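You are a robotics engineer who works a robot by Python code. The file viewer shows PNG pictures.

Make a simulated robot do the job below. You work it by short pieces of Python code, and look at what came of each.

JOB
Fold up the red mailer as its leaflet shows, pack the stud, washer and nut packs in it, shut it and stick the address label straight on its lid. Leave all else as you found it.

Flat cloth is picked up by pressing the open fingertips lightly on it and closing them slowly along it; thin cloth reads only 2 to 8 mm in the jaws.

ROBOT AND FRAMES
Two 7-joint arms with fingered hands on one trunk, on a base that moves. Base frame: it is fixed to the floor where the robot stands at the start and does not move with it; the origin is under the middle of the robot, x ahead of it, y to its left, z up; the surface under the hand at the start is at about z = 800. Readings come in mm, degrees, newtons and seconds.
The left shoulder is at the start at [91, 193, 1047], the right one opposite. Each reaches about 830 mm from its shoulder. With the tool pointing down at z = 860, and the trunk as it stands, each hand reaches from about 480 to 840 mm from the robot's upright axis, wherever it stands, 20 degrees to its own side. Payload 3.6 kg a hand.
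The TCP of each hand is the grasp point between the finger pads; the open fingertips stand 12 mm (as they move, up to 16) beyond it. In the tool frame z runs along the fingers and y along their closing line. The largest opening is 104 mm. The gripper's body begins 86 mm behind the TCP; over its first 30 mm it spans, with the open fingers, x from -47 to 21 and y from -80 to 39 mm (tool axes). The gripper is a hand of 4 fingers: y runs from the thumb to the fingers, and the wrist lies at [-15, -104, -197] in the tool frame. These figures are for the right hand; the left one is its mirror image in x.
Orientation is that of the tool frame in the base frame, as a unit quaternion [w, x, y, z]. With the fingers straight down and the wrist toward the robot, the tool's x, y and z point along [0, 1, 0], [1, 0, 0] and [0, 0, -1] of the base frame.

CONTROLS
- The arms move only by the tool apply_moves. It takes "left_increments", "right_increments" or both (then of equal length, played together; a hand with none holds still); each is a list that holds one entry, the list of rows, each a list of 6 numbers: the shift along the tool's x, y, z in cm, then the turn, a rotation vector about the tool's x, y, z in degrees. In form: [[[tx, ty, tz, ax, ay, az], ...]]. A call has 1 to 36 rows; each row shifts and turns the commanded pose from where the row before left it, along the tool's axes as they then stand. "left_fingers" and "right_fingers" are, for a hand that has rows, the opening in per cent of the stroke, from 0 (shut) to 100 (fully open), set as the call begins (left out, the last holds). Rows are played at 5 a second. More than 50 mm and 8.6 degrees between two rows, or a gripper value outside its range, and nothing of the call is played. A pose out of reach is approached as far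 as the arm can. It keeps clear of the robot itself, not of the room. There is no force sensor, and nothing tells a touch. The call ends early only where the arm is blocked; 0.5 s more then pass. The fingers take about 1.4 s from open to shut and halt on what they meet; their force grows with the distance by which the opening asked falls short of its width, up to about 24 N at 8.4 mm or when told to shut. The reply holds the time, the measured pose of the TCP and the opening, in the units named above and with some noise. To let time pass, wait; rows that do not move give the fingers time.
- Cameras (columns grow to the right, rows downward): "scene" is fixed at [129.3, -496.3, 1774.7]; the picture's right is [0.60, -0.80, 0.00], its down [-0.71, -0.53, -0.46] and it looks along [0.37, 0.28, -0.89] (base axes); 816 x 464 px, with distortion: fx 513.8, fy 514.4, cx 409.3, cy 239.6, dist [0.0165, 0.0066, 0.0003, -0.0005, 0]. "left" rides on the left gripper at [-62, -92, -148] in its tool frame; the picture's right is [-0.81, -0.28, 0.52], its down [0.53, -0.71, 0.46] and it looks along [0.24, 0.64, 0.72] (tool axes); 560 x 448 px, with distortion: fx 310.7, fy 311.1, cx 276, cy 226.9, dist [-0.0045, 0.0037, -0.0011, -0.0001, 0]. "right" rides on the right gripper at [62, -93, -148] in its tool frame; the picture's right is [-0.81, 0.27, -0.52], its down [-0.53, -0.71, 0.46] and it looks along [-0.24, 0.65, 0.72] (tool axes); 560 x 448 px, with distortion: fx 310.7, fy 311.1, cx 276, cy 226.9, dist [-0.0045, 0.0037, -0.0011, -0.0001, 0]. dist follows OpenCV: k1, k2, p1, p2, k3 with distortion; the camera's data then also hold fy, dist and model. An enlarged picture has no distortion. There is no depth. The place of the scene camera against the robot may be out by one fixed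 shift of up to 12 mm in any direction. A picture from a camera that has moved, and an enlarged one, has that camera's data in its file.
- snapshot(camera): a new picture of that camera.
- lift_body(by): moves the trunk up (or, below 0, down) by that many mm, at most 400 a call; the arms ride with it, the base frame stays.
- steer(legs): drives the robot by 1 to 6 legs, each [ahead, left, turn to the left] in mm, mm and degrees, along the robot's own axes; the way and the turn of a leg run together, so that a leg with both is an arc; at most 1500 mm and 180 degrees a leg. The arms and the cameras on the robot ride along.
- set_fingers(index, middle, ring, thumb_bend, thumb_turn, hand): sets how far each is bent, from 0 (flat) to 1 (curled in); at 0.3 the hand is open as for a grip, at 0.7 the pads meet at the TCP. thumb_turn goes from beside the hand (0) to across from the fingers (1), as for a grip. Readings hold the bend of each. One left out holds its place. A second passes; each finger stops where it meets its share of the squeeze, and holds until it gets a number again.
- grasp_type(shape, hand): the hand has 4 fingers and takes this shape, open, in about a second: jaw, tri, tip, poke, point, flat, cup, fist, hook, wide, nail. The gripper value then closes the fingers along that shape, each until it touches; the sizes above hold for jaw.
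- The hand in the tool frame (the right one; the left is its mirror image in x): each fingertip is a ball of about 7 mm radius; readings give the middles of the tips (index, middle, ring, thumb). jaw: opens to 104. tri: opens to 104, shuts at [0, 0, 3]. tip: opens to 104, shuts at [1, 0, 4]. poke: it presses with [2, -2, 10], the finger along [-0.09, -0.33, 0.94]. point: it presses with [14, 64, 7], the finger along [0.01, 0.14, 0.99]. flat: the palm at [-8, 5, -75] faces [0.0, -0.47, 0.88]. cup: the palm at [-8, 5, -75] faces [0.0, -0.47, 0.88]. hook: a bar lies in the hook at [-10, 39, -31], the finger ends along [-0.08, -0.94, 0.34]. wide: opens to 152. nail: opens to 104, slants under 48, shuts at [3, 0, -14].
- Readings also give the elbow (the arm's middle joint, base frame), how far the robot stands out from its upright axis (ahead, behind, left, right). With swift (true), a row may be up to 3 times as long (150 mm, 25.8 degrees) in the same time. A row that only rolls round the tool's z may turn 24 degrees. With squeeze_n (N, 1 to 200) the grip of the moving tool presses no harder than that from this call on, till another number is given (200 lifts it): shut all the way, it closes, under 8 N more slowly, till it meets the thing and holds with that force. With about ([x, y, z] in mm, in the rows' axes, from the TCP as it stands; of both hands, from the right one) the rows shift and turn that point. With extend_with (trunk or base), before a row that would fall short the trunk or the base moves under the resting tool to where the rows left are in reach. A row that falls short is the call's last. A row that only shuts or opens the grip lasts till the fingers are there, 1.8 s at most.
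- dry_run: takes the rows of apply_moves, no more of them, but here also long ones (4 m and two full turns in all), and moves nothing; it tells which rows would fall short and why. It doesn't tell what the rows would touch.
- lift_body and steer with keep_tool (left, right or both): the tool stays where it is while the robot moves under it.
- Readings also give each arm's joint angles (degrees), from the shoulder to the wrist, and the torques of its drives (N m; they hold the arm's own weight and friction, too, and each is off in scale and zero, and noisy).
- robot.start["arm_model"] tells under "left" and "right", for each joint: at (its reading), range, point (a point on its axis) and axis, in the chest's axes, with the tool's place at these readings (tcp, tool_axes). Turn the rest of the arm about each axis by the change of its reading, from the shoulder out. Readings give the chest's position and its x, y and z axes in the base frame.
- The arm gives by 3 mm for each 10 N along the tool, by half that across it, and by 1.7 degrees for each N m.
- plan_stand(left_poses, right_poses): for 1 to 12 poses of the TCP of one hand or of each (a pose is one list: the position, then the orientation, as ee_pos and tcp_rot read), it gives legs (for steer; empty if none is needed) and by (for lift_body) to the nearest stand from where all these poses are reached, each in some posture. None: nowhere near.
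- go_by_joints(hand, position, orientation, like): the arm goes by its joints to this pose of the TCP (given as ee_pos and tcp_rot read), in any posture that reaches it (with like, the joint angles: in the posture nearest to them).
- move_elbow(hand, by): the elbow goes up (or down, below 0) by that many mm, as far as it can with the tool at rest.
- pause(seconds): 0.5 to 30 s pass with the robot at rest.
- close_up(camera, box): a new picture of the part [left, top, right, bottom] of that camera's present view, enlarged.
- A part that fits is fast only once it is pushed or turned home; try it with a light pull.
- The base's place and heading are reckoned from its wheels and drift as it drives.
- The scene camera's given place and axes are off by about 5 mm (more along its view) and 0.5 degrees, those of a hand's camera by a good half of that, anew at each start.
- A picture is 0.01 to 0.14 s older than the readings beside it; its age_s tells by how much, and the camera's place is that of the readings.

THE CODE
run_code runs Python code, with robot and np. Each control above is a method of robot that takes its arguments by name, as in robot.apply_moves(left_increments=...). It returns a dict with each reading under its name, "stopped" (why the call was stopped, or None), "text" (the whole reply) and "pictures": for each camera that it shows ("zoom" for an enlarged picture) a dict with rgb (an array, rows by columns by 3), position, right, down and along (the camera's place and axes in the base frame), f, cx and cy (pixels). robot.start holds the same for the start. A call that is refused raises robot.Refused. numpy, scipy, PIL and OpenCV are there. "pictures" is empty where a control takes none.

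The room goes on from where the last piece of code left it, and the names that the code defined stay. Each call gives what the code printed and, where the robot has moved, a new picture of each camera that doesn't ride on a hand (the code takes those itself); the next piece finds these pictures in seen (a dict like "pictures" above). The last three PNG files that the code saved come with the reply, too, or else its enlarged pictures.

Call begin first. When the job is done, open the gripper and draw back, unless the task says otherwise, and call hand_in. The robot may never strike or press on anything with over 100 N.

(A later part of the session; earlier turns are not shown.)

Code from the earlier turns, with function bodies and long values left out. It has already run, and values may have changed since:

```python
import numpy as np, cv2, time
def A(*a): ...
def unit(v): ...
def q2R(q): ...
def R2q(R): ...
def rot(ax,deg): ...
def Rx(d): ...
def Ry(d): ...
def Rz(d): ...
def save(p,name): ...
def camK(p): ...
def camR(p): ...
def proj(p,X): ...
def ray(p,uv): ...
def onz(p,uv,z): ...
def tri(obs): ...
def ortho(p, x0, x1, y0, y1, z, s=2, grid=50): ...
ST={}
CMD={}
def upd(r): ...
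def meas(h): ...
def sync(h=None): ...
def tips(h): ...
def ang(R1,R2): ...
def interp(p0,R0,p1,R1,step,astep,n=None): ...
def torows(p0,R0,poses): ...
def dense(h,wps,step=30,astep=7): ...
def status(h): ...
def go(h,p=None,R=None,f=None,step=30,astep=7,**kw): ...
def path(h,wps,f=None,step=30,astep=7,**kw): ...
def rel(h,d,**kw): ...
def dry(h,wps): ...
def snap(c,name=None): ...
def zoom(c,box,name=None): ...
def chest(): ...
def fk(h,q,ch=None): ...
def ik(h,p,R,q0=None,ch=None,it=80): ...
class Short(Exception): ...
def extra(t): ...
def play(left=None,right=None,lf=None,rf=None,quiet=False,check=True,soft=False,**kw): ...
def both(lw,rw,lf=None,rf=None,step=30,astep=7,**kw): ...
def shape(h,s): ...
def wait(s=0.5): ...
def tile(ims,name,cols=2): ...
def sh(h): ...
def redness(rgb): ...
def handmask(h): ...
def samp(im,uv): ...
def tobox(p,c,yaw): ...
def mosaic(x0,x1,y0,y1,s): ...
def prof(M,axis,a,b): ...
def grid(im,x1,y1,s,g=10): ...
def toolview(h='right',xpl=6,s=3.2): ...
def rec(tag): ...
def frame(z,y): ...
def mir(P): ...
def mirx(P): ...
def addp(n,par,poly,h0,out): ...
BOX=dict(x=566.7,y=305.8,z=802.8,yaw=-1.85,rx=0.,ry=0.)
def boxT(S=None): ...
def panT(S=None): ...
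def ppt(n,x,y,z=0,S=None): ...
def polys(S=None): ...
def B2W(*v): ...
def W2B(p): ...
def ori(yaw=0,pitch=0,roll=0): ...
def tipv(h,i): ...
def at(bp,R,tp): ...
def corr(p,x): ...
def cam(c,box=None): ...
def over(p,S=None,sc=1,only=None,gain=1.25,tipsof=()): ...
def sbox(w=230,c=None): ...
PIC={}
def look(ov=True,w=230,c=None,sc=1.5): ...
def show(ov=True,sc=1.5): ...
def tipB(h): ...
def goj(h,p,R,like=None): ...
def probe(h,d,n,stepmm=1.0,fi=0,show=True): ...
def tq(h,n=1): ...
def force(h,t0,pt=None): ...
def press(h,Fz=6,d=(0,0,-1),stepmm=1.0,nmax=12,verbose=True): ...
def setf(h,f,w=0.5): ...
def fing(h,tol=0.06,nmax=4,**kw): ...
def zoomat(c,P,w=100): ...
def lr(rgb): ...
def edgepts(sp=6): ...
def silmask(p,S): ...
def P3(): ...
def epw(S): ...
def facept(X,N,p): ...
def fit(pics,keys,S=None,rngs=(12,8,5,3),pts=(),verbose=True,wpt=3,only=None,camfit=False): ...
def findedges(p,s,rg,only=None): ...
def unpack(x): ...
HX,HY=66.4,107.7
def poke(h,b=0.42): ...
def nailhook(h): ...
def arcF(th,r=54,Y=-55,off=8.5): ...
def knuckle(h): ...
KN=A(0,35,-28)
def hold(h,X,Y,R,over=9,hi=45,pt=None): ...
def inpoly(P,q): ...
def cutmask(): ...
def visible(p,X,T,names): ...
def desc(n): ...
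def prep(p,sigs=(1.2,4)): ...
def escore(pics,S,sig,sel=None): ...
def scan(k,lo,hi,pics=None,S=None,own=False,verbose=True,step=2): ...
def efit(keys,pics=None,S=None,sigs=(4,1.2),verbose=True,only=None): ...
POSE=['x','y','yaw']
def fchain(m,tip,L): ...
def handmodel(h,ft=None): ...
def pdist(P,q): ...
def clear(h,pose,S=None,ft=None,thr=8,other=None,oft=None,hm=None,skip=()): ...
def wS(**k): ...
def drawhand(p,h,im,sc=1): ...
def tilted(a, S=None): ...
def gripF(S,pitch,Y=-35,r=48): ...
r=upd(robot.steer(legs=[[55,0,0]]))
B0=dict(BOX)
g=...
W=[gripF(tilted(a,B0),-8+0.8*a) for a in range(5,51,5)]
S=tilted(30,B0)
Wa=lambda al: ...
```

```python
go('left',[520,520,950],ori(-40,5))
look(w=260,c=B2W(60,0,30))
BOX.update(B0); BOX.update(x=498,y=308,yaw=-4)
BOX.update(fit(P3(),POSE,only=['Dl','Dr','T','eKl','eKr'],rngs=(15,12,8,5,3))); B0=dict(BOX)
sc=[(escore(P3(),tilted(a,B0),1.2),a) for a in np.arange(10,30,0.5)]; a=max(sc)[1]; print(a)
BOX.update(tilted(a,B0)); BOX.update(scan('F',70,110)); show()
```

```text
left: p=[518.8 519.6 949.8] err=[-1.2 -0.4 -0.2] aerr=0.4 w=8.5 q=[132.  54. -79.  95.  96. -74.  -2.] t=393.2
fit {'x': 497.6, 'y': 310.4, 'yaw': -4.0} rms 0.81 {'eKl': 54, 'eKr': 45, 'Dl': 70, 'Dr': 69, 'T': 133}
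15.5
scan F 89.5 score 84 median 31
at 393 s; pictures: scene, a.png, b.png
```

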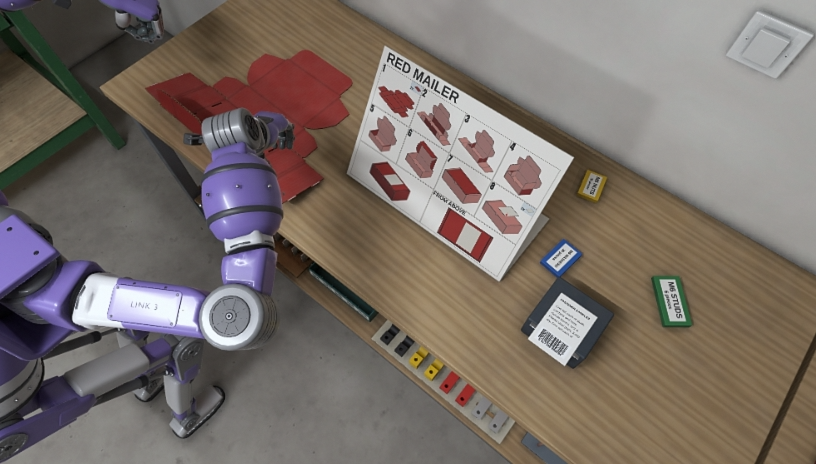

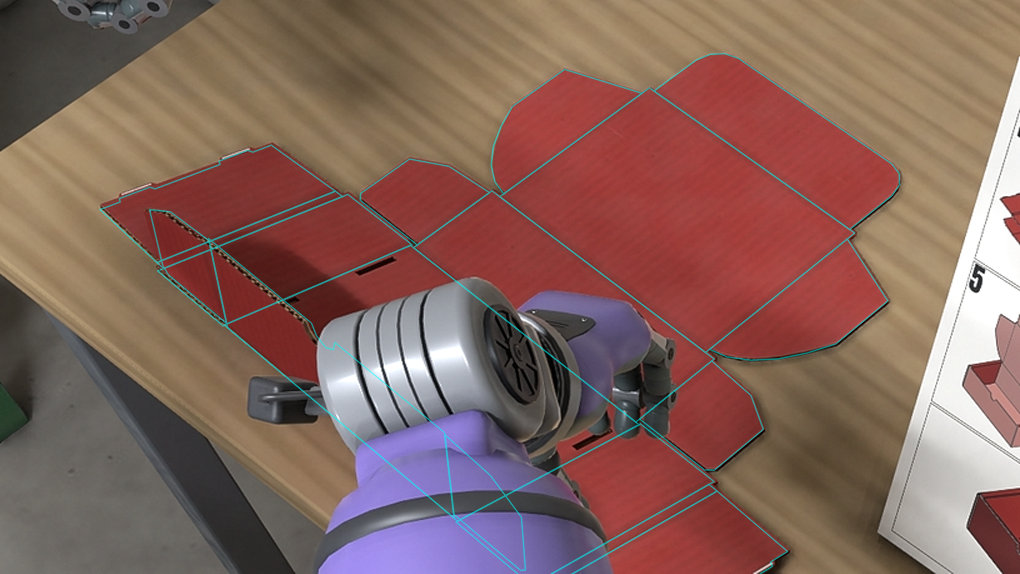

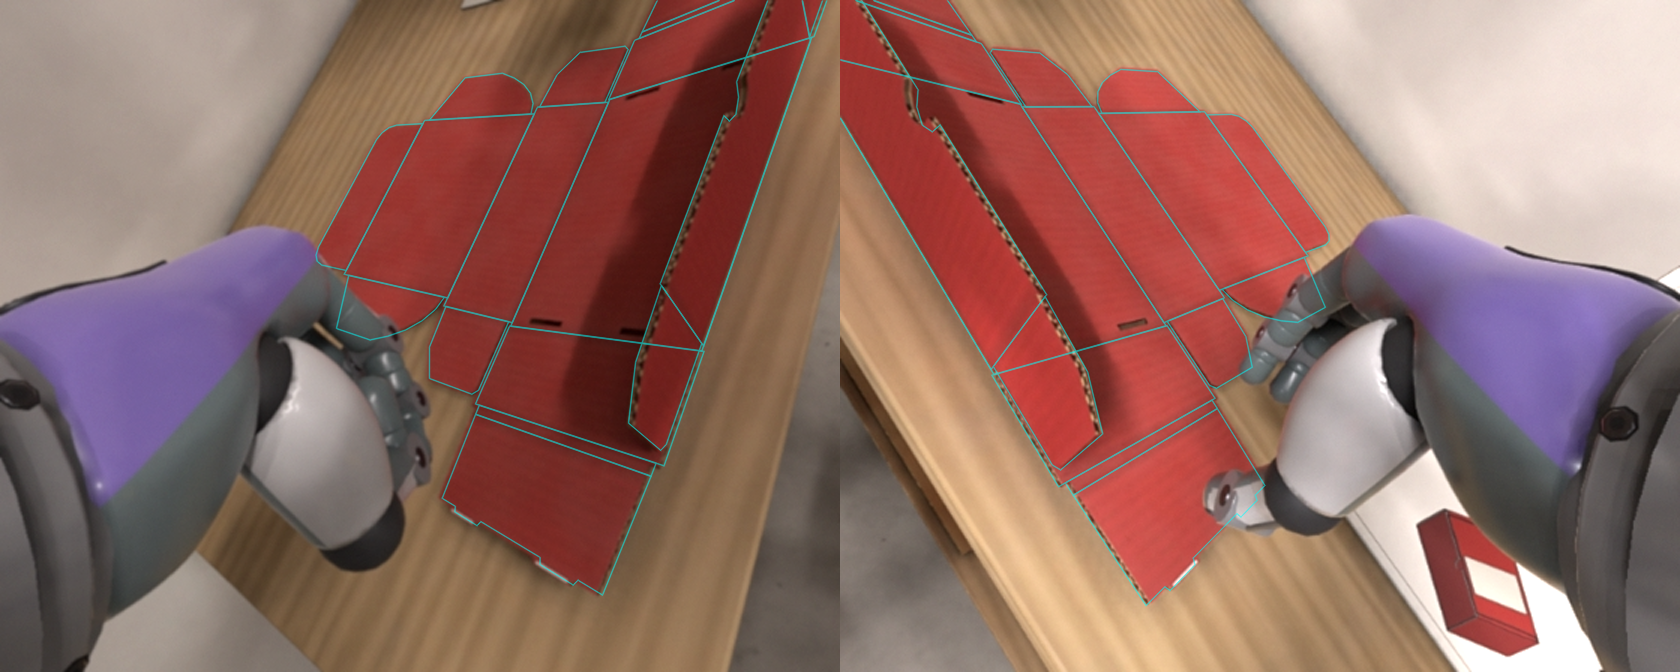

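```python
shape('left','flat'); wait(2); print(ST['left_fingertips'],ST['left_bend'])
for tt,tb in ((0,0.75),(0,1.0),(0,0.3),(0,0.0),(0.3,0.0)):
    fing('left',thumb_turn=tt,thumb_bend=tb); print(tt,tb,ST['left_fingertips'][3],ST['left_bend'])
    if tb==1.0: i1=zoomat('scene',meas('left')[0]+A(0,0,50),200)
    if (tt,tb)==(0,0.0): i2=zoomat('scene',meas('left')[0]+A(0,0,50),200)
fing('left',thumb_turn=0,thumb_bend=0); print(ST['left_fingertips'])
tile([i1,i2],'a.png'); save(cam('right'),'b.png')
```

```text
[[-12.4, 95.9, -24.2], [11.2, 106.3, -19.4], [32.9, 97.5, -23.8], [-40.9, 56.2, -47.2]] [0.0, 0.0, 0.0, 0.7, 0.0]
0 0.75 [-88.6, 15.4, -56.1] [0.0, 0.0, 0.0, 0.79, 0.21]
0 1.0 [-39.2, 42.6, -54.0] [0.0, 0.0, 0.0, 0.97, 0.0]
0 0.3 [-108.0, -28.0, -79.6] [0.0, 0.0, 0.0, 0.29, 0.01]
0 0.0 [-106.7, -46.3, -89.1] [0.0, 0.0, 0.0, 0.0, 0.05]
0.3 0.0 [-91.5, -62.1, -50.6] [0.0, 0.0, 0.0, 0.07, 0.28]
[[-12.4, 95.9, -24.2], [11.2, 106.3, -19.4], [32.9, 97.5, -23.8], [-107.5, -46.8, -89.6]]
at 413 s; pictures: scene, a.png, b.png
```

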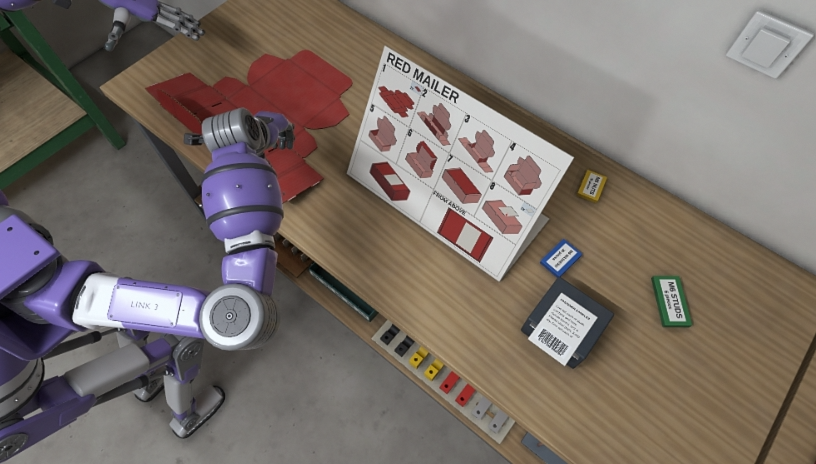

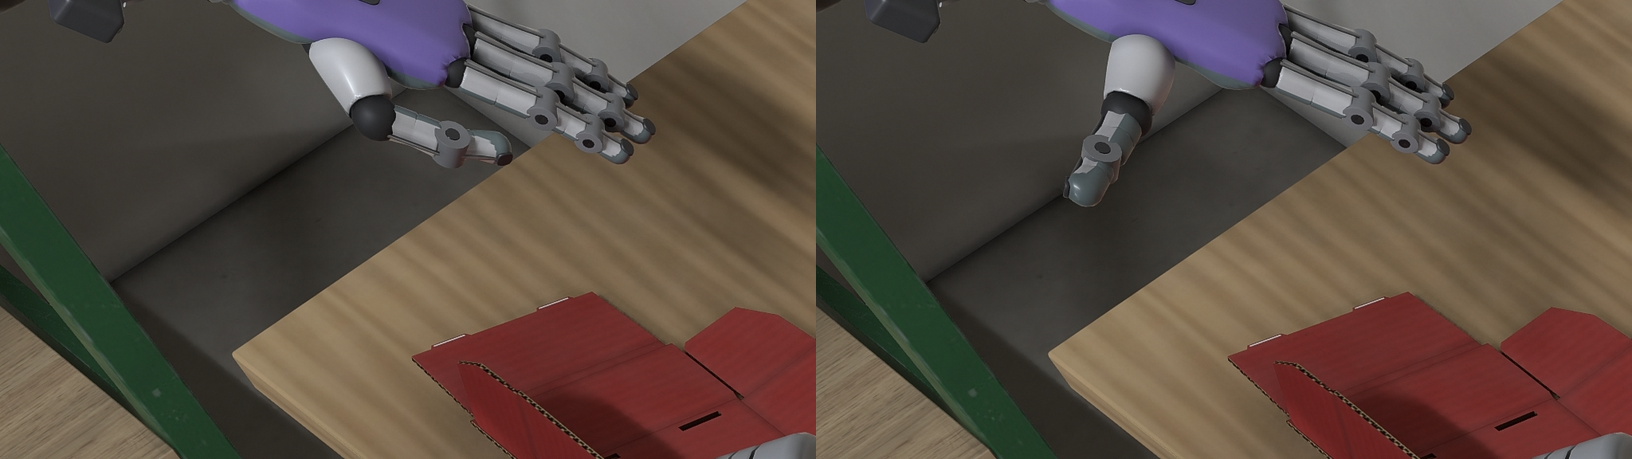

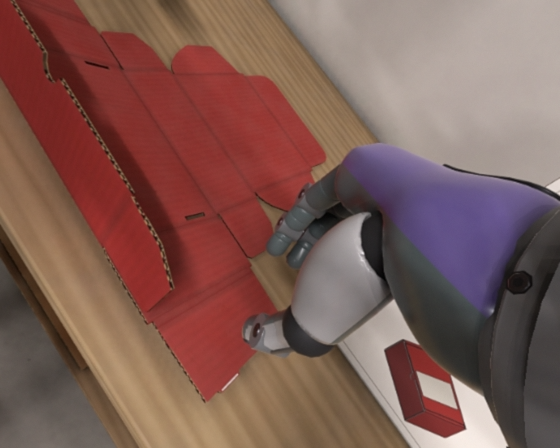

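```python
src=open('lib11.py').read().replace("    if t[0]>30: mcp","    if t[0]>75: mcp=A(55,-28,-84); ip=mcp+(t-mcp)*0.62\n    elif t[0]>30: mcp")
open('lib11.py','w').write(src); exec(src)
KS=15.5
BOX.update(B0); BOX['K']=19; BOX['F']=89.5
TL=tipv('left',0)
def arcK(th,r,Y=72,off=8.5):
    c,s=np.cos(np.radians(th)),np.sin(np.radians(th)); return A(HX+r*c+off*s,Y,r*s-off*c)
def poseK(th):
    r=np.interp(th,[15,30,50,70,140],[105,90,65,54,54]); yaw=np.interp(th,[15,50,140],[-92,-100,-100]); pit=np.interp(th,[15,50,140],[-28,-30,-22])
    return at(arcK(th,r),ori(yaw,pit),TL)
KNf=[[4.8,-4.9,-58.6],[-10.2,-8.1,-55.6],[-24.6,-10.2,-61.8],[5.7,-3.4,-41.7]]
PH=at([-26,-20,8.7],ori(80,12),KN)
for th in (19,25,35,50,70,90,100,110,120,135):
    S=wS(K=th); print(th,clear('left',poseK(th),S,thr=8,other=PH,oft=KNf),clear('right',PH,S,ft=KNf,thr=8,skip=['B','table']))
def chest_at(x,y,hd):
    c,C=chest(); x0,y0,h0=ST['robot x, y, heading']; Rr=Rz(hd-h0)
    return A(x,y,0)+Rr@(c-A(x0,y0,0)),Rr@C
for st in ((-56,322,0),(30,400,-15),(40,480,-25),(60,540,-35)):
    ch=chest_at(*st); print(st)
    q=None
    for th in (19,50,90,135):
        q,e,ea=ik('left',*poseK(th),q0=q,ch=ch); print('  L',th,q.round(),round(e,1),round(ea,1))
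    q,e,ea=ik('right',*PH,ch=ch); print('  R',q.round(),round(e,1),round(ea,1))
```

```text
19 {'L:middle1': -5.2, 'L:index2': -9.2, 'L:middle3': 0.9, 'L:middle2': -5.7, 'L:index3': -8.2, 'L:ring2': -0.1, 'L:ring1': 0.8, 'L:index1': 2.7, 'L:ring3': 6.5, 'Dl:palm': -10.9, 'Dl:middle1': -10.4, 'Dl:index2': -4.0, 'Dl:middle2': -7.1, 'Dl:index3': 5.6, 'Dl:ring2': -2.5, 'Dl:ring1': -3.5, 'Dl:index1': -5.2, 'table:thumb0': 6.6} {'F:thumb0': 6.2}
25 {'L:middle1': -3.2, 'L:index2': -8.9, 'L:middle3': 3.6, 'L:middle2': -2.3, 'L:index3': -7.9, 'L:ring2': 5.0, 'L:ring1': 4.5, 'L:index1': 1.6, 'Dl:palm': -10.8, 'Dl:middle1': -5.8, 'Dl:index2': -5.4, 'Dl:middle2': -3.5, 'Dl:index3': 5.6, 'Dl:ring2': 3.3, 'Dl:ring1': 2.3, 'Dl:index1': -8.0} {'F:thumb0': 6.2}
35 {'L:middle1': 2.2, 'L:index2': -9.3, 'L:middle3': 7.9, 'L:middle2': 3.2, 'L:index3': -6.4, 'L:index1': -0.2, 'Dl:palm': -5.3, 'Dl:middle1': 1.8, 'Dl:index2': -8.2, 'Dl:middle2': 2.8, 'Dl:index3': 5.8, 'Dl:index1': -10.4} {'F:thumb0': 6.2}
50 {'K:index2': 1.2, 'K:index3': -0.2, 'L:index1': -0.3, 'L:index2': -5.4, 'L:index3': -3.6, 'Dl:palm': 6.3, 'Dl:index1': -7.0, 'Dl:index2': -6.0, 'Dl:index3': 6.5} {'F:thumb0': 6.2}
70 {'K:index1': 4.8, 'K:index2': -1.3, 'K:index3': -0.3, 'eKl:index1': 6.4, 'eKl:index2': 5.7, 'L:index1': 3.2, 'L:index2': -1.3, 'L:index3': -0.3, 'Dl:index1': -0.1, 'Dl:index2': 0.0} {'F:thumb0': 6.2}
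90 {'K:index2': 2.2, 'K:index3': 0.1, 'L:index2': 2.2, 'L:index3': 3.2, 'Dl:index1': 7.2, 'Dl:index2': 5.6} {'F:thumb0': 6.2}
100 {'K:index2': 3.9, 'K:index3': 0.1, 'L:index2': 4.0, 'L:index3': 4.0} {'F:thumb0': 6.2, 'L:wrist': 3.5, 'Dr:wrist': 4.0, 'T:wrist': 3.3}
110 {'K:index2': 5.5, 'K:index3': 0.1, 'L:index2': 5.7, 'L:index3': 4.9} {'F:thumb0': 6.2, 'L:wrist': -23.2, 'L:flange': -5.1, 'Dr:wrist': -20.4, 'Dr:flange': -5.4, 'T:wrist': -27.2, 'T:flange': -1.9}
120 {'K:index2': 7.0, 'K:index3': 0.1, 'L:index2': 7.3, 'L:index3': 5.3} {'F:thumb0': 6.2, 'L:wrist': -25.5, 'L:palm': -2.9, 'L:flange': -34.5, 'Dr:wrist': -22.4, 'Dr:palm': 4.9, 'Dr:flange': -37.2, 'T:wrist': -30.1, 'T:flange': -24.2}
135 {'K:index3': 0.1, 'L:index3': 5.3} {'F:thumb0': 6.2, 'K:palm': 7.6, 'K:ring1': 5.9, 'L:palm': -16.8, 'L:middle1': 2.4, 'L:flange': -9.1, 'L:thumb0': -2.9, 'L:ring1': -8.7, 'L:cam': -3.9, 'Dr:palm': 4.3, 'Dr:flange': -7.4, 'Dr:cam': -0.4, 'T:cam': -4.6}
(-56, 322, 0)
  L 19 [ 112.    9.  -63.    2.  129.  -93. -108.] 96.0 5.4
  L 50 [ 113.   10.  -62.    2.  126. -101. -110.] 77.9 4.7
  L 90 [ 115.   10.  -61.    2.  122. -103. -110.] 41.1 2.6
  L 135 [ 112.   14.  -63.   11.  120. -100. -107.] 2.4 0.7
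  R [113.  39. -80. 100.  88. -69. -18.] 0.0 0.0
(30, 400, -15)
  L 19 [100.  39. -65.  42. 137. -78. -96.] 0.0 0.0
  L 50 [ 97.  44. -65.  54. 139. -80. -94.] 0.1 0.0
  L 90 [ 96.  54. -65.  74. 137. -72. -86.] 0.1 0.0
  L 135 [ 94.  61. -67.  88. 134. -65. -81.] 0.1 0.0
  R [112.  37. -81. 110.  89. -71. -21.] 0.0 0.0
(40, 480, -25)
  L 19 [ 93.  52. -65.  62. 141. -63. -89.] 0.1 0.0
  L 50 [ 92.  56. -65.  71. 143. -65. -89.] 0.0 0.0
  L 90 [ 92.  64. -66.  87. 140. -58. -82.] 0.1 0.0
  L 135 [ 91.  70. -68.  99. 135. -52. -76.] 0.0 0.0
  R [113.  33. -81. 101.  95. -74. -36.] 0.2 0.0
(60, 540, -35)
  L 19 [ 88.  66. -67.  77. 148. -50. -88.] 0.0 0.0
  L 50 [ 88.  69. -67.  84. 149. -52. -90.] 0.0 0.0
  L 90 [ 89.  76. -69.  98. 145. -46. -82.] 0.0 0.0
  L 135 [ 89.  80. -71. 109. 137. -40. -75.] 0.1 0.0
  R [114.  27. -81.  92.  98. -77. -48.] 0.0 0.0
at 413 s; pictures: none, as the robot has not moved
```

```python
def drive(x,y,hd):
    x0,y0,h0=ST['robot x, y, heading']; d=Rz(-h0)@A(x-x0,y-y0,0)
    legs=[]
    if np.hypot(d[0],d[1])>1: legs.append([float(d[0]),float(d[1]),0])
    if abs(hd-h0)>0.5: legs.append([0,0,float(hd-h0)])
    r=upd(robot.steer(legs=legs)); sync(); print('drive',r['stopped'],extra(r['text']),ST['robot x, y, heading'],ST['stands out'])
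both([(CMD['left'][0]+A(-20,0,50),None)],[(CMD['right'][0]+A(0,30,60),None)])
shape('right','fist'); wait(1.5); fing('right',thumb_bend=0.3,thumb_turn=1); fing('right',index=1,middle=1,ring=1); fing('right',thumb_bend=0.75); print(ST['right_fingertips'],ST['right_bend'])
drive(40,480,-25)
BOX.update(tilted(15.5,B0))
look(w=260,c=B2W(60,0,30))
```

```text
left: p=[499.  519.  998.8] err=[-1.  -1.  -1.2] aerr=0.3 w=168.0 q=[135.  54. -76.  96.  98. -79.   0.] t=413.6
right: p=[466.8 139.4 988.8] err=[-1.83  0.18  0.27] aerr=0.3 w=40.5 q=[127.  60. -66. 114.  84. -80.  28.] t=413.6
[[5.6, -5.5, -57.8], [-10.6, -7.8, -56.8], [-25.5, -9.7, -63.0], [3.1, 3.4, -2.1]] [1.0, 1.0, 1.0, 0.81, 0.99]
drive None [] [43.1, 484.7, -25.1] [661.0, 287.0, 500.0, 524.0]
at 426 s; pictures: scene, a.png, b.png
```

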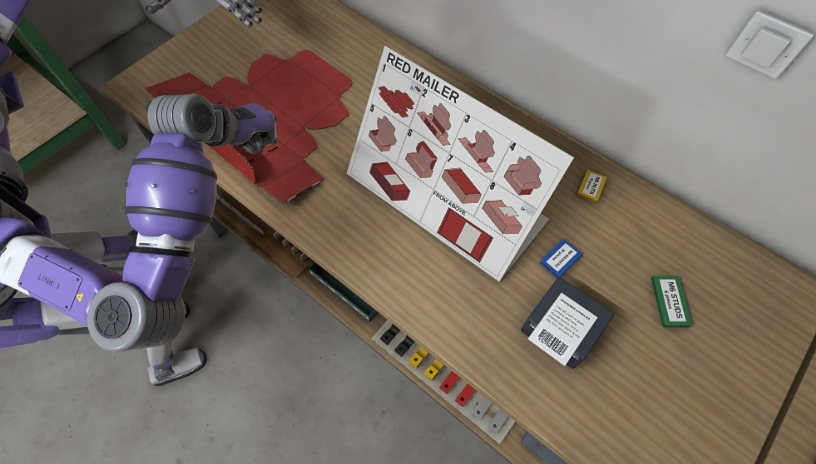

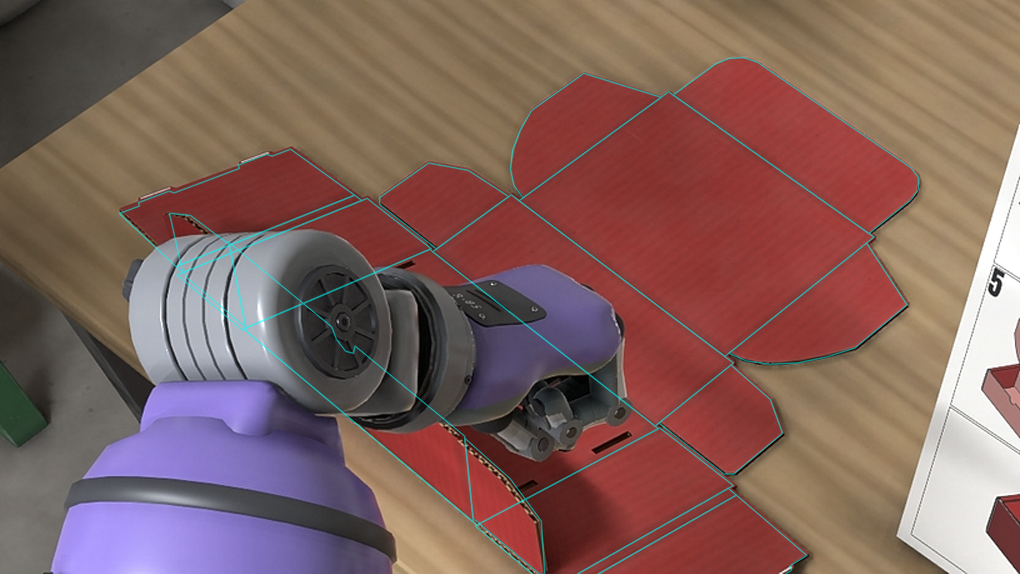

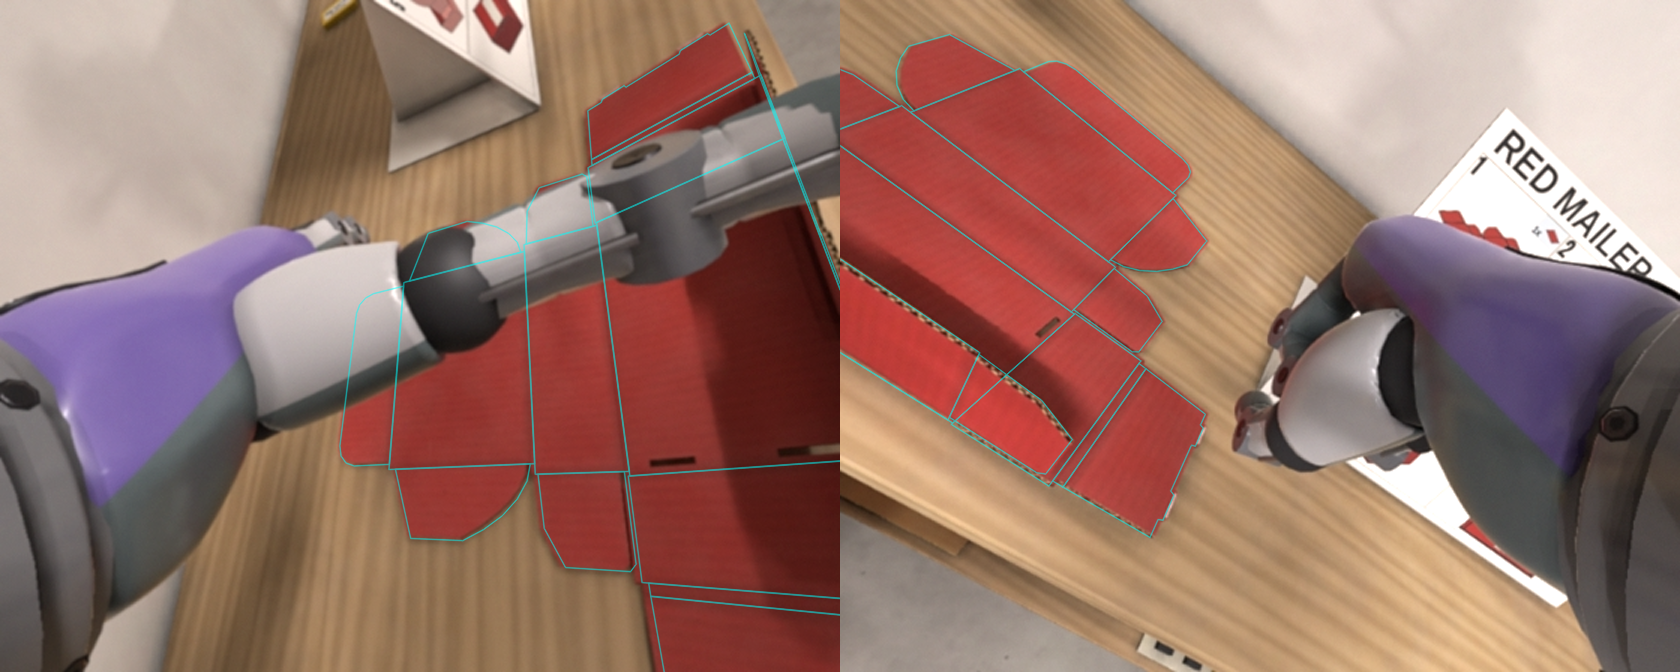

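```python
shape('right','jaw'); wait(1.5); knuckle('right')
BOX.update(B0); BOX['K']=16; BOX['F']=89.5
RH=ori(80,12)
print(clear('right',at([-15,-20,35],RH,KN),tilted(15.5,B0)),clear('right',at([-20,-20,8.7],RH,KN)))
path('right',[at([-10,-20,130],RH,KN),at([-10,-20,45],RH,KN)])
path('right',[at([-12,-20,30],RH,KN),at([-20,-20,12],RH,KN)],step=6)
t0=tq('right'); go('right',*at([-20,-20,0],RH,KN),step=3); print(force('right',t0))
fing('left',thumb_turn=0,thumb_bend=1)
look(w=260,c=B2W(60,0,30)); BOX.update(fit(P3(),POSE,only=['Il','Ir','Sl','Sr'])); BOX.update(scan('K',5,30)); BOX.update(efit(['K','L'])); show()
```

```text
right [[4.4, -13.8, -13.1], [-10.1, -7.6, -56.9], [-25.4, -10.3, -63.3], [6.4, -3.4, -41.2]] [0.8, 1.0, 1.0, 1.0, 1.0]
{'B:index2': -3.7, 'B:thumb2': 7.9, 'B:thumb1': 5.9, 'B:index3': -4.2, 'B:index1': 8.0, 'F:thumb0': -2.5, 'F:thumb1': 5.9} {'B:middle1': 4.0, 'B:index2': -4.2, 'B:thumb1': 7.1, 'B:middle2': 5.0, 'B:index3': -4.1, 'B:index1': 7.0, 'table:middle1': 7.5, 'table:index2': -0.7, 'table:index3': -0.6}
right: p=[477.9 252.6 828.1] err=[1.43 0.32 0.61] aerr=0.3 w=10.8 q=[113.  30. -74.  97.  95. -80. -37.] t=440.3
right: p=[467.6 252.1 794. ] err=[ 1.1  -0.88 -0.49] aerr=0.3 w=10.2 q=[109.  32. -76.  99.  92. -77. -37.] t=442.1
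right: p=[466.8 254.2 791.2] err=[0.3  1.22 8.71] aerr=0.6 w=9.5 q=[110.  32. -77.  99.  93. -76. -37.] t=443.3
[-2.65  0.21 17.15]
fit {'x': 498.4, 'y': 310.1, 'yaw': -4.1} rms 1.38 {'Sl': 28, 'Il': 63, 'Sr': 9, 'Ir': 35}
scan K 16.5 score 133 median 75
efit {'K': 18.6, 'L': -3.5} score 230
at 447 s; pictures: scene, a.png, b.png
```

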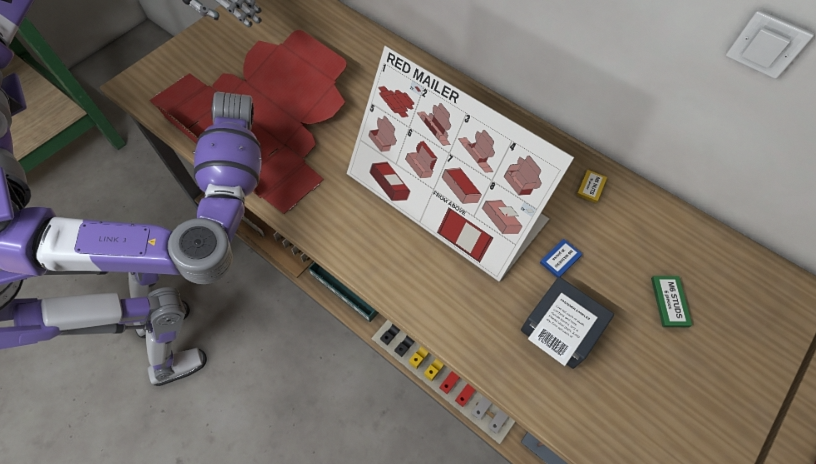

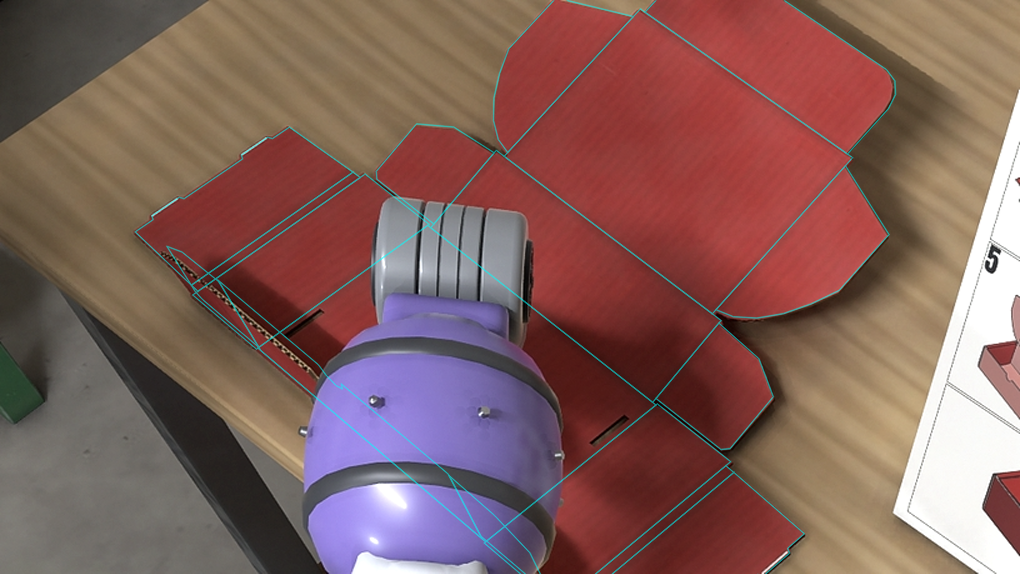

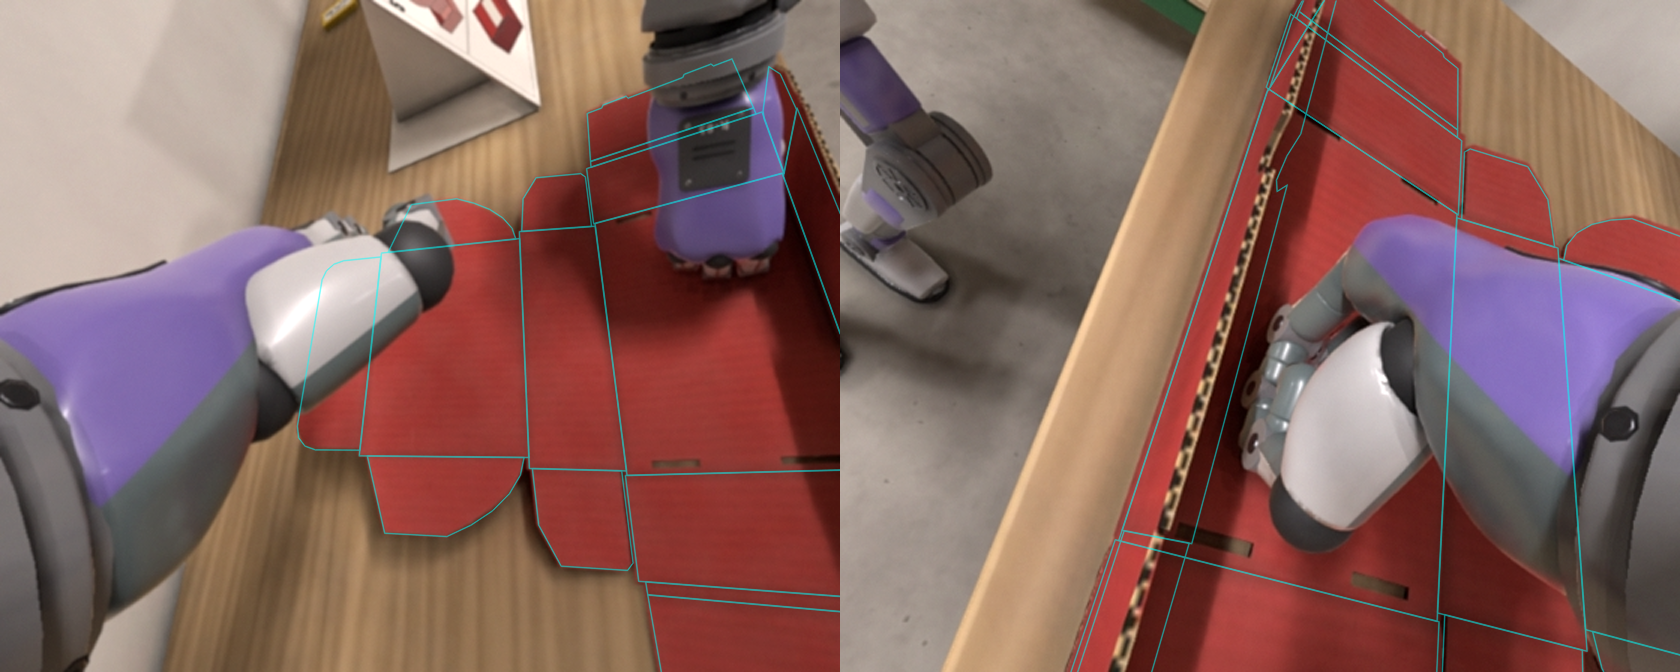

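```python
BOX.update(scan('F',70,100)); [scan('F',70,100,pics=[p]) for p in P3()]
print(clear('right',meas('right'),thr=10,skip=['B','table']))
fing('left',thumb_turn=0,thumb_bend=0); TL=tipv('left',0); print(ST['left_fingertips'])
for X,Z,pit in ((175,9,-28),(190,10,-28),(190,14,-30)):
    for Y in (200,150,110,72):
        print(X,Z,pit,Y,clear('left',at([X,Y,Z],ori(-92,pit),TL),thr=4))
```

```text
scan F 86.0 score 61 median 42
scan F 85.5 score 23 median 19
scan F 87.0 score 15 median 4
scan F 85.5 score 31 median 18
{}
[[-10.8, 95.8, -25.4], [11.2, 106.3, -19.4], [33.4, 98.3, -24.2], [-106.4, -45.9, -90.5]]
175 9 -28 200 {'table:flange': 1.1, 'table:middle3': 3.7, 'table:thumb0': -9.7, 'table:thumb2': -5.4, 'table:thumb1': -6.4}
175 9 -28 150 {'table:flange': 1.1, 'table:middle3': 3.7, 'table:thumb0': -9.7, 'table:thumb2': -5.4, 'table:thumb1': -6.4}
175 9 -28 110 {'Dl:index1': -6.6, 'Dl:index2': -5.6, 'table:flange': 1.1, 'table:middle3': 3.7, 'table:thumb0': -9.7, 'table:thumb2': -5.4, 'table:thumb1': -6.4}
175 9 -28 72 {'L:index1': -0.3, 'L:index2': -2.0, 'Dl:middle1': 2.1, 'Dl:palm': -7.7, 'Dl:index1': -6.6, 'Dl:index2': -5.6, 'table:flange': 1.1, 'table:middle3': 3.7, 'table:thumb0': -9.7, 'table:thumb2': -5.4, 'table:thumb1': -6.4}
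190 10 -28 200 {'table:thumb0': -8.7, 'table:thumb2': -4.4, 'table:flange': 2.1, 'table:thumb1': -5.4}
190 10 -28 150 {'table:thumb0': -8.7, 'table:thumb2': -4.4, 'table:flange': 2.1, 'table:thumb1': -5.4}
190 10 -28 110 {'Dl:index1': -3.6, 'Dl:index2': -2.6, 'table:thumb0': -8.7, 'table:thumb2': -4.4, 'table:flange': 2.1, 'table:thumb1': -5.4}
190 10 -28 72 {'L:index1': 1.1, 'L:index2': 0.5, 'Dl:palm': -5.5, 'Dl:index1': -3.6, 'Dl:index2': -2.6, 'table:thumb0': -8.7, 'table:thumb2': -4.4, 'table:flange': 2.1, 'table:thumb1': -5.4}
190 14 -30 200 {'table:wrist': 2.5, 'table:flange': -0.4, 'table:thumb0': -9.5, 'table:thumb2': -5.9, 'table:thumb1': -6.6}
190 14 -30 150 {'table:wrist': 2.5, 'table:flange': -0.4, 'table:thumb0': -9.5, 'table:thumb2': -5.9, 'table:thumb1': -6.6}
190 14 -30 110 {'Dl:index1': -6.3, 'Dl:index2': -5.3, 'table:wrist': 2.5, 'table:flange': -0.4, 'table:thumb0': -9.5, 'table:thumb2': -5.9, 'table:thumb1': -6.6}
190 14 -30 72 {'L:index1': 0.4, 'L:index2': -1.7, 'Dl:middle1': 3.9, 'Dl:palm': -5.8, 'Dl:index1': -6.3, 'Dl:index2': -5.3, 'table:wrist': 2.5, 'table:flange': -0.4, 'table:thumb0': -9.5, 'table:thumb2': -5.9, 'table:thumb1': -6.6}
at 450 s; pictures: scene
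```

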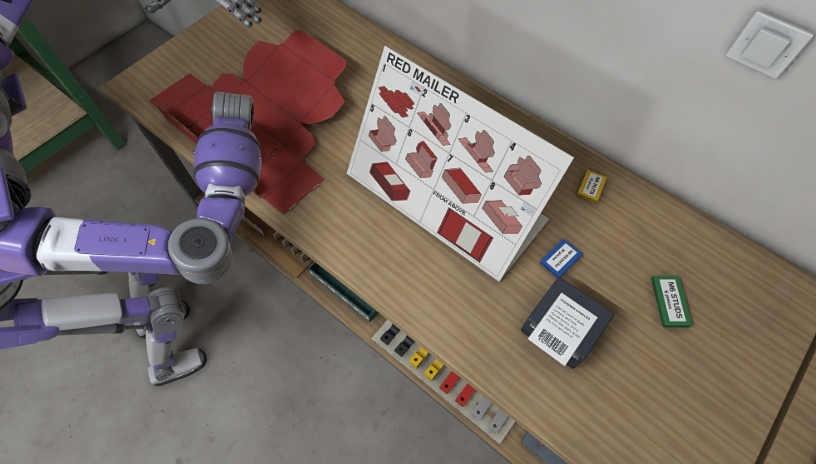

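```python
def poseK(th):
    r=np.interp(th,[15,30,50,70,140],[120,100,68,54,54]); yaw=np.interp(th,[15,50,140],[-92,-101,-101]); pit=np.interp(th,[15,50,140],[-24,-28,-22]); ro=np.interp(th,[15,50],[-9,0])
    return at(arcK(th,r,Y=82),ori(yaw,pit,ro),TL)
R0=ori(-92,-24,-9)
W0=[at([185,190,90],R0,TL),at([185,185,14],R0,TL),at([185,100,16],R0,TL),at([182,82,24],R0,TL)]
for w in W0: print(clear('left',w,thr=4))
for th in (22,30,40,50,70,90,100,105):
    S=wS(K=th,L=0); print(th,clear('left',poseK(th),S,thr=4,other=meas('right')),clear('right',meas('right'),S,thr=4,skip=['B','table']))
path('left',W0[:2]); path('left',W0[2:],step=8)
path('left',[poseK(t) for t in (22,26,30,35,40)],step=6)
print(ST['left_fingertips'])
BOX.update(K=42,L=0); look(w=280,c=B2W(60,0,60)); BOX.update(scan('K',20,60,own=True)); BOX.update(scan('L',-10,30)); BOX.update(efit(['K','L','Dl'])); show()
```

```text
{}
{'table:ring3': 2.7}
{'Dl:middle1': 1.1, 'Dl:index1': -10.3, 'Dl:index2': -8.9, 'Dl:index3': 1.2}
{'L:middle1': 2.5, 'L:middle2': -0.5, 'L:index2': -8.5, 'L:index3': -7.3, 'Dl:palm': -4.9, 'Dl:middle1': -9.0, 'Dl:index2': -8.2, 'Dl:middle2': -3.9, 'Dl:index3': -3.0, 'Dl:ring2': 1.7, 'Dl:ring1': 0.7, 'Dl:index1': -4.2}
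22 {'L:middle1': 2.6, 'L:middle2': -0.2, 'L:index2': -8.9, 'L:index3': -7.9, 'Dl:palm': -5.2, 'Dl:middle1': -6.8, 'Dl:index2': -7.0, 'Dl:middle2': -3.0, 'Dl:index3': -3.2, 'Dl:ring1': 3.5, 'Dl:index1': -5.0} {}
30 {'L:middle2': 3.2, 'L:index2': -8.8, 'L:index3': -7.8, 'Dl:palm': -3.4, 'Dl:middle1': -0.7, 'Dl:index2': -8.4, 'Dl:middle2': 1.1, 'Dl:index3': -3.3, 'Dl:index1': -9.2} {}
40 {'L:index2': -8.2, 'L:index3': -6.2, 'Dl:palm': 0.1, 'Dl:index1': -10.0, 'Dl:index2': -9.2, 'Dl:index3': -3.1} {}
50 {'K:index3': 0.6, 'L:index2': -6.0, 'L:index3': -4.5, 'Dl:index1': -8.9, 'Dl:index2': -7.9, 'Dl:index3': -2.3} {}
70 {'K:index2': -1.9, 'K:index3': -0.9, 'eKl:index2': 2.3, 'L:index2': -1.9, 'L:index3': -0.9, 'Dl:index1': -1.3, 'Dl:index2': -1.6, 'Dl:index3': 1.0} {}
90 {'K:index2': 1.9, 'K:index3': 0.1, 'L:index2': 1.9, 'L:index3': 2.5, 'Dl:index2': 3.1} {}
100 {'K:index2': 3.8, 'K:index3': 0.1, 'L:index2': 3.8, 'L:index3': 3.8} {'L:wrist': -0.6, 'Dr:wrist': -0.2, 'T:wrist': -0.5}
105 {'K:index3': 0.1} {'L:wrist': -15.1, 'Dr:wrist': -13.7, 'T:wrist': -16.3}
left: p=[711.3 556.3 753.4] err=[ 0.3  -0.56  0.23] aerr=0.2 w=168.5 q=[102.  42. -62.  19. 132. -97. -99.] t=452.3
left: p=[701.2 455.2 762.9] err=[ 0.57  0.86 -0.27] aerr=0.3 w=168.5 q=[ 99.  43. -64.  42. 134. -79. -85.] t=455.3
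left: p=[666.7 451.3 781.5] err=[ 1.11 -0.77 -2.23] aerr=0.3 w=168.8 q=[ 95.  53. -64.  63. 138. -71. -86.] t=457.8
[[-11.0, 96.7, -24.3], [11.2, 106.3, -19.4], [33.4, 98.3, -24.2], [-106.4, -45.9, -90.5]]
scan K 49.0 score 1 median 1
scan L -10.0 score 67 median 10
efit {'K': 40.6, 'L': 1.3, 'Dl': 10.4} score 238
at 458 s; pictures: scene, a.png, b.png
```

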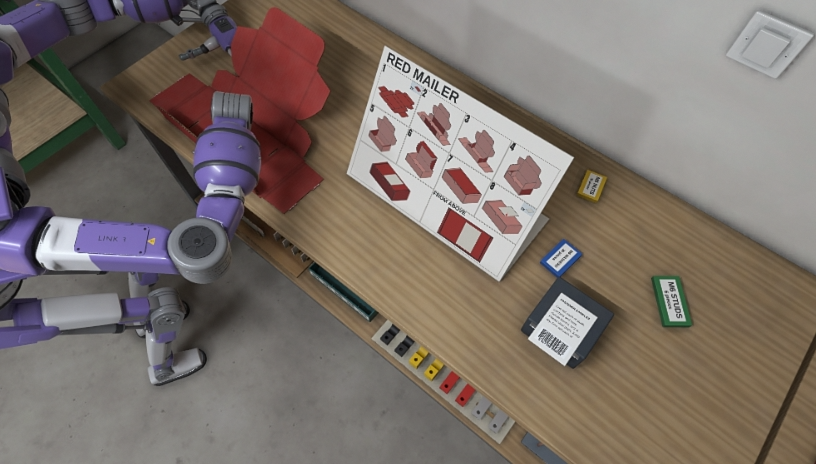

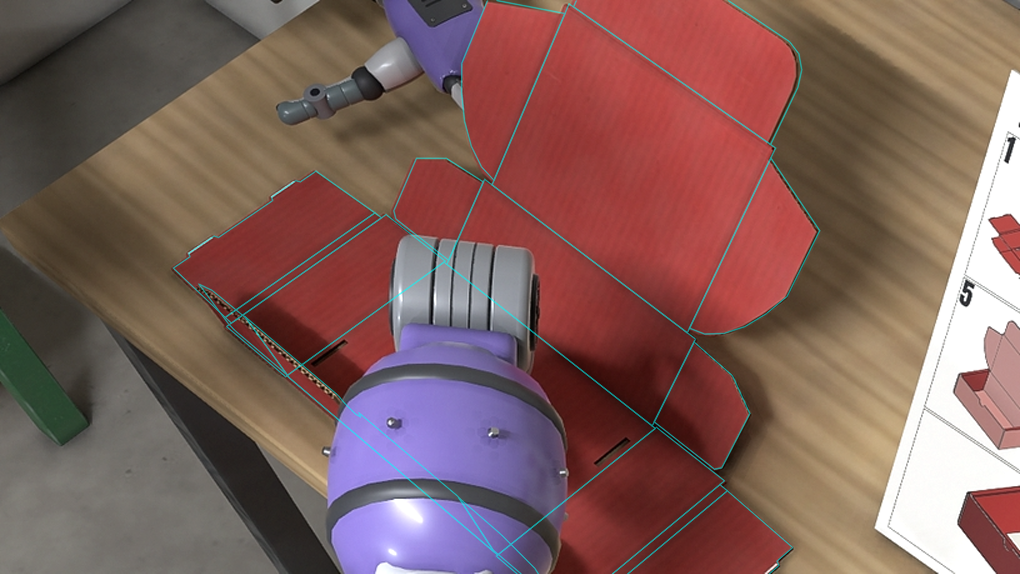

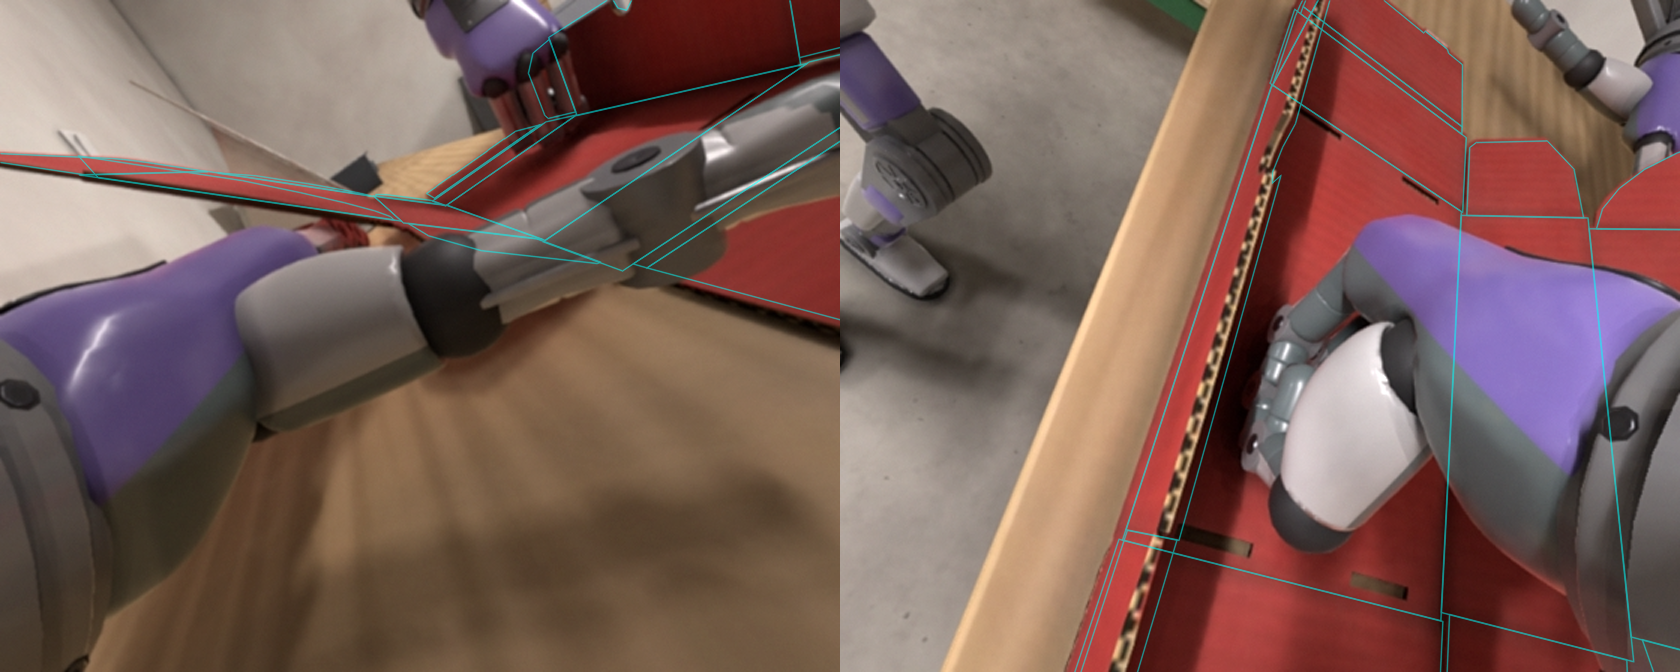

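```python
t0=tq('left')
for seg in ((45,50,55,60),(65,70,75,80),(85,90,95,100)):
    path('left',[poseK(t) for t in seg],step=6); print(tipv('left',0),tipB('left')[0]-arcK(seg[-1],54,82),force('left',t0,tips('left')[0]).round(1))
BOX.update(K=95,L=0,Dl=0); look(w=280,c=B2W(60,0,80)); BOX.update(fit(P3(),POSE,only=['Il','Ir','Sl','Sr'])); BOX.update(scan('K',70,110)); BOX.update(efit(['K','L','Dl'])); show()
```

```text
left: p=[638.9 453.6 783.8] err=[ 1.05  1.08 -0.83] aerr=0.6 w=169.7 q=[ 91.  58. -62.  74. 139. -67. -86.] t=459.7
[ -8.6  96.6 -23.7] [ 7.09 -0.81  4.26] [ 1.4 -0.   0.8]
left: p=[620.5 455.9 789.3] err=[ 2.31  0.47 -0.18] aerr=0.4 w=170.1 q=[ 90.  62. -62.  82. 138. -63. -83.] t=461.0
[ -8.6  96.  -24.2] [ 4.96 -0.5  -0.95] [ 1.5 -1.   1.4]
left: p=[601.4 459.6 794.9] err=[1.53 1.39 0.71] aerr=0.6 w=170.5 q=[ 91.  66. -65.  88. 138. -59. -80.] t=462.2
[ -8.6  96.  -24.2] [ 4.47  0.1  -0.29] [0.8 0.2 2. ]
fit {'x': 494.8, 'y': 311.4, 'yaw': -2.1} rms 0.92 {'Sl': 24, 'Il': 71, 'Sr': 6, 'Ir': 23}
scan K 89.0 score 126 median 14
efit {'K': 88.5, 'L': 0.4, 'Dl': 1.7} score 287
at 462 s; pictures: scene, a.png, b.png
```

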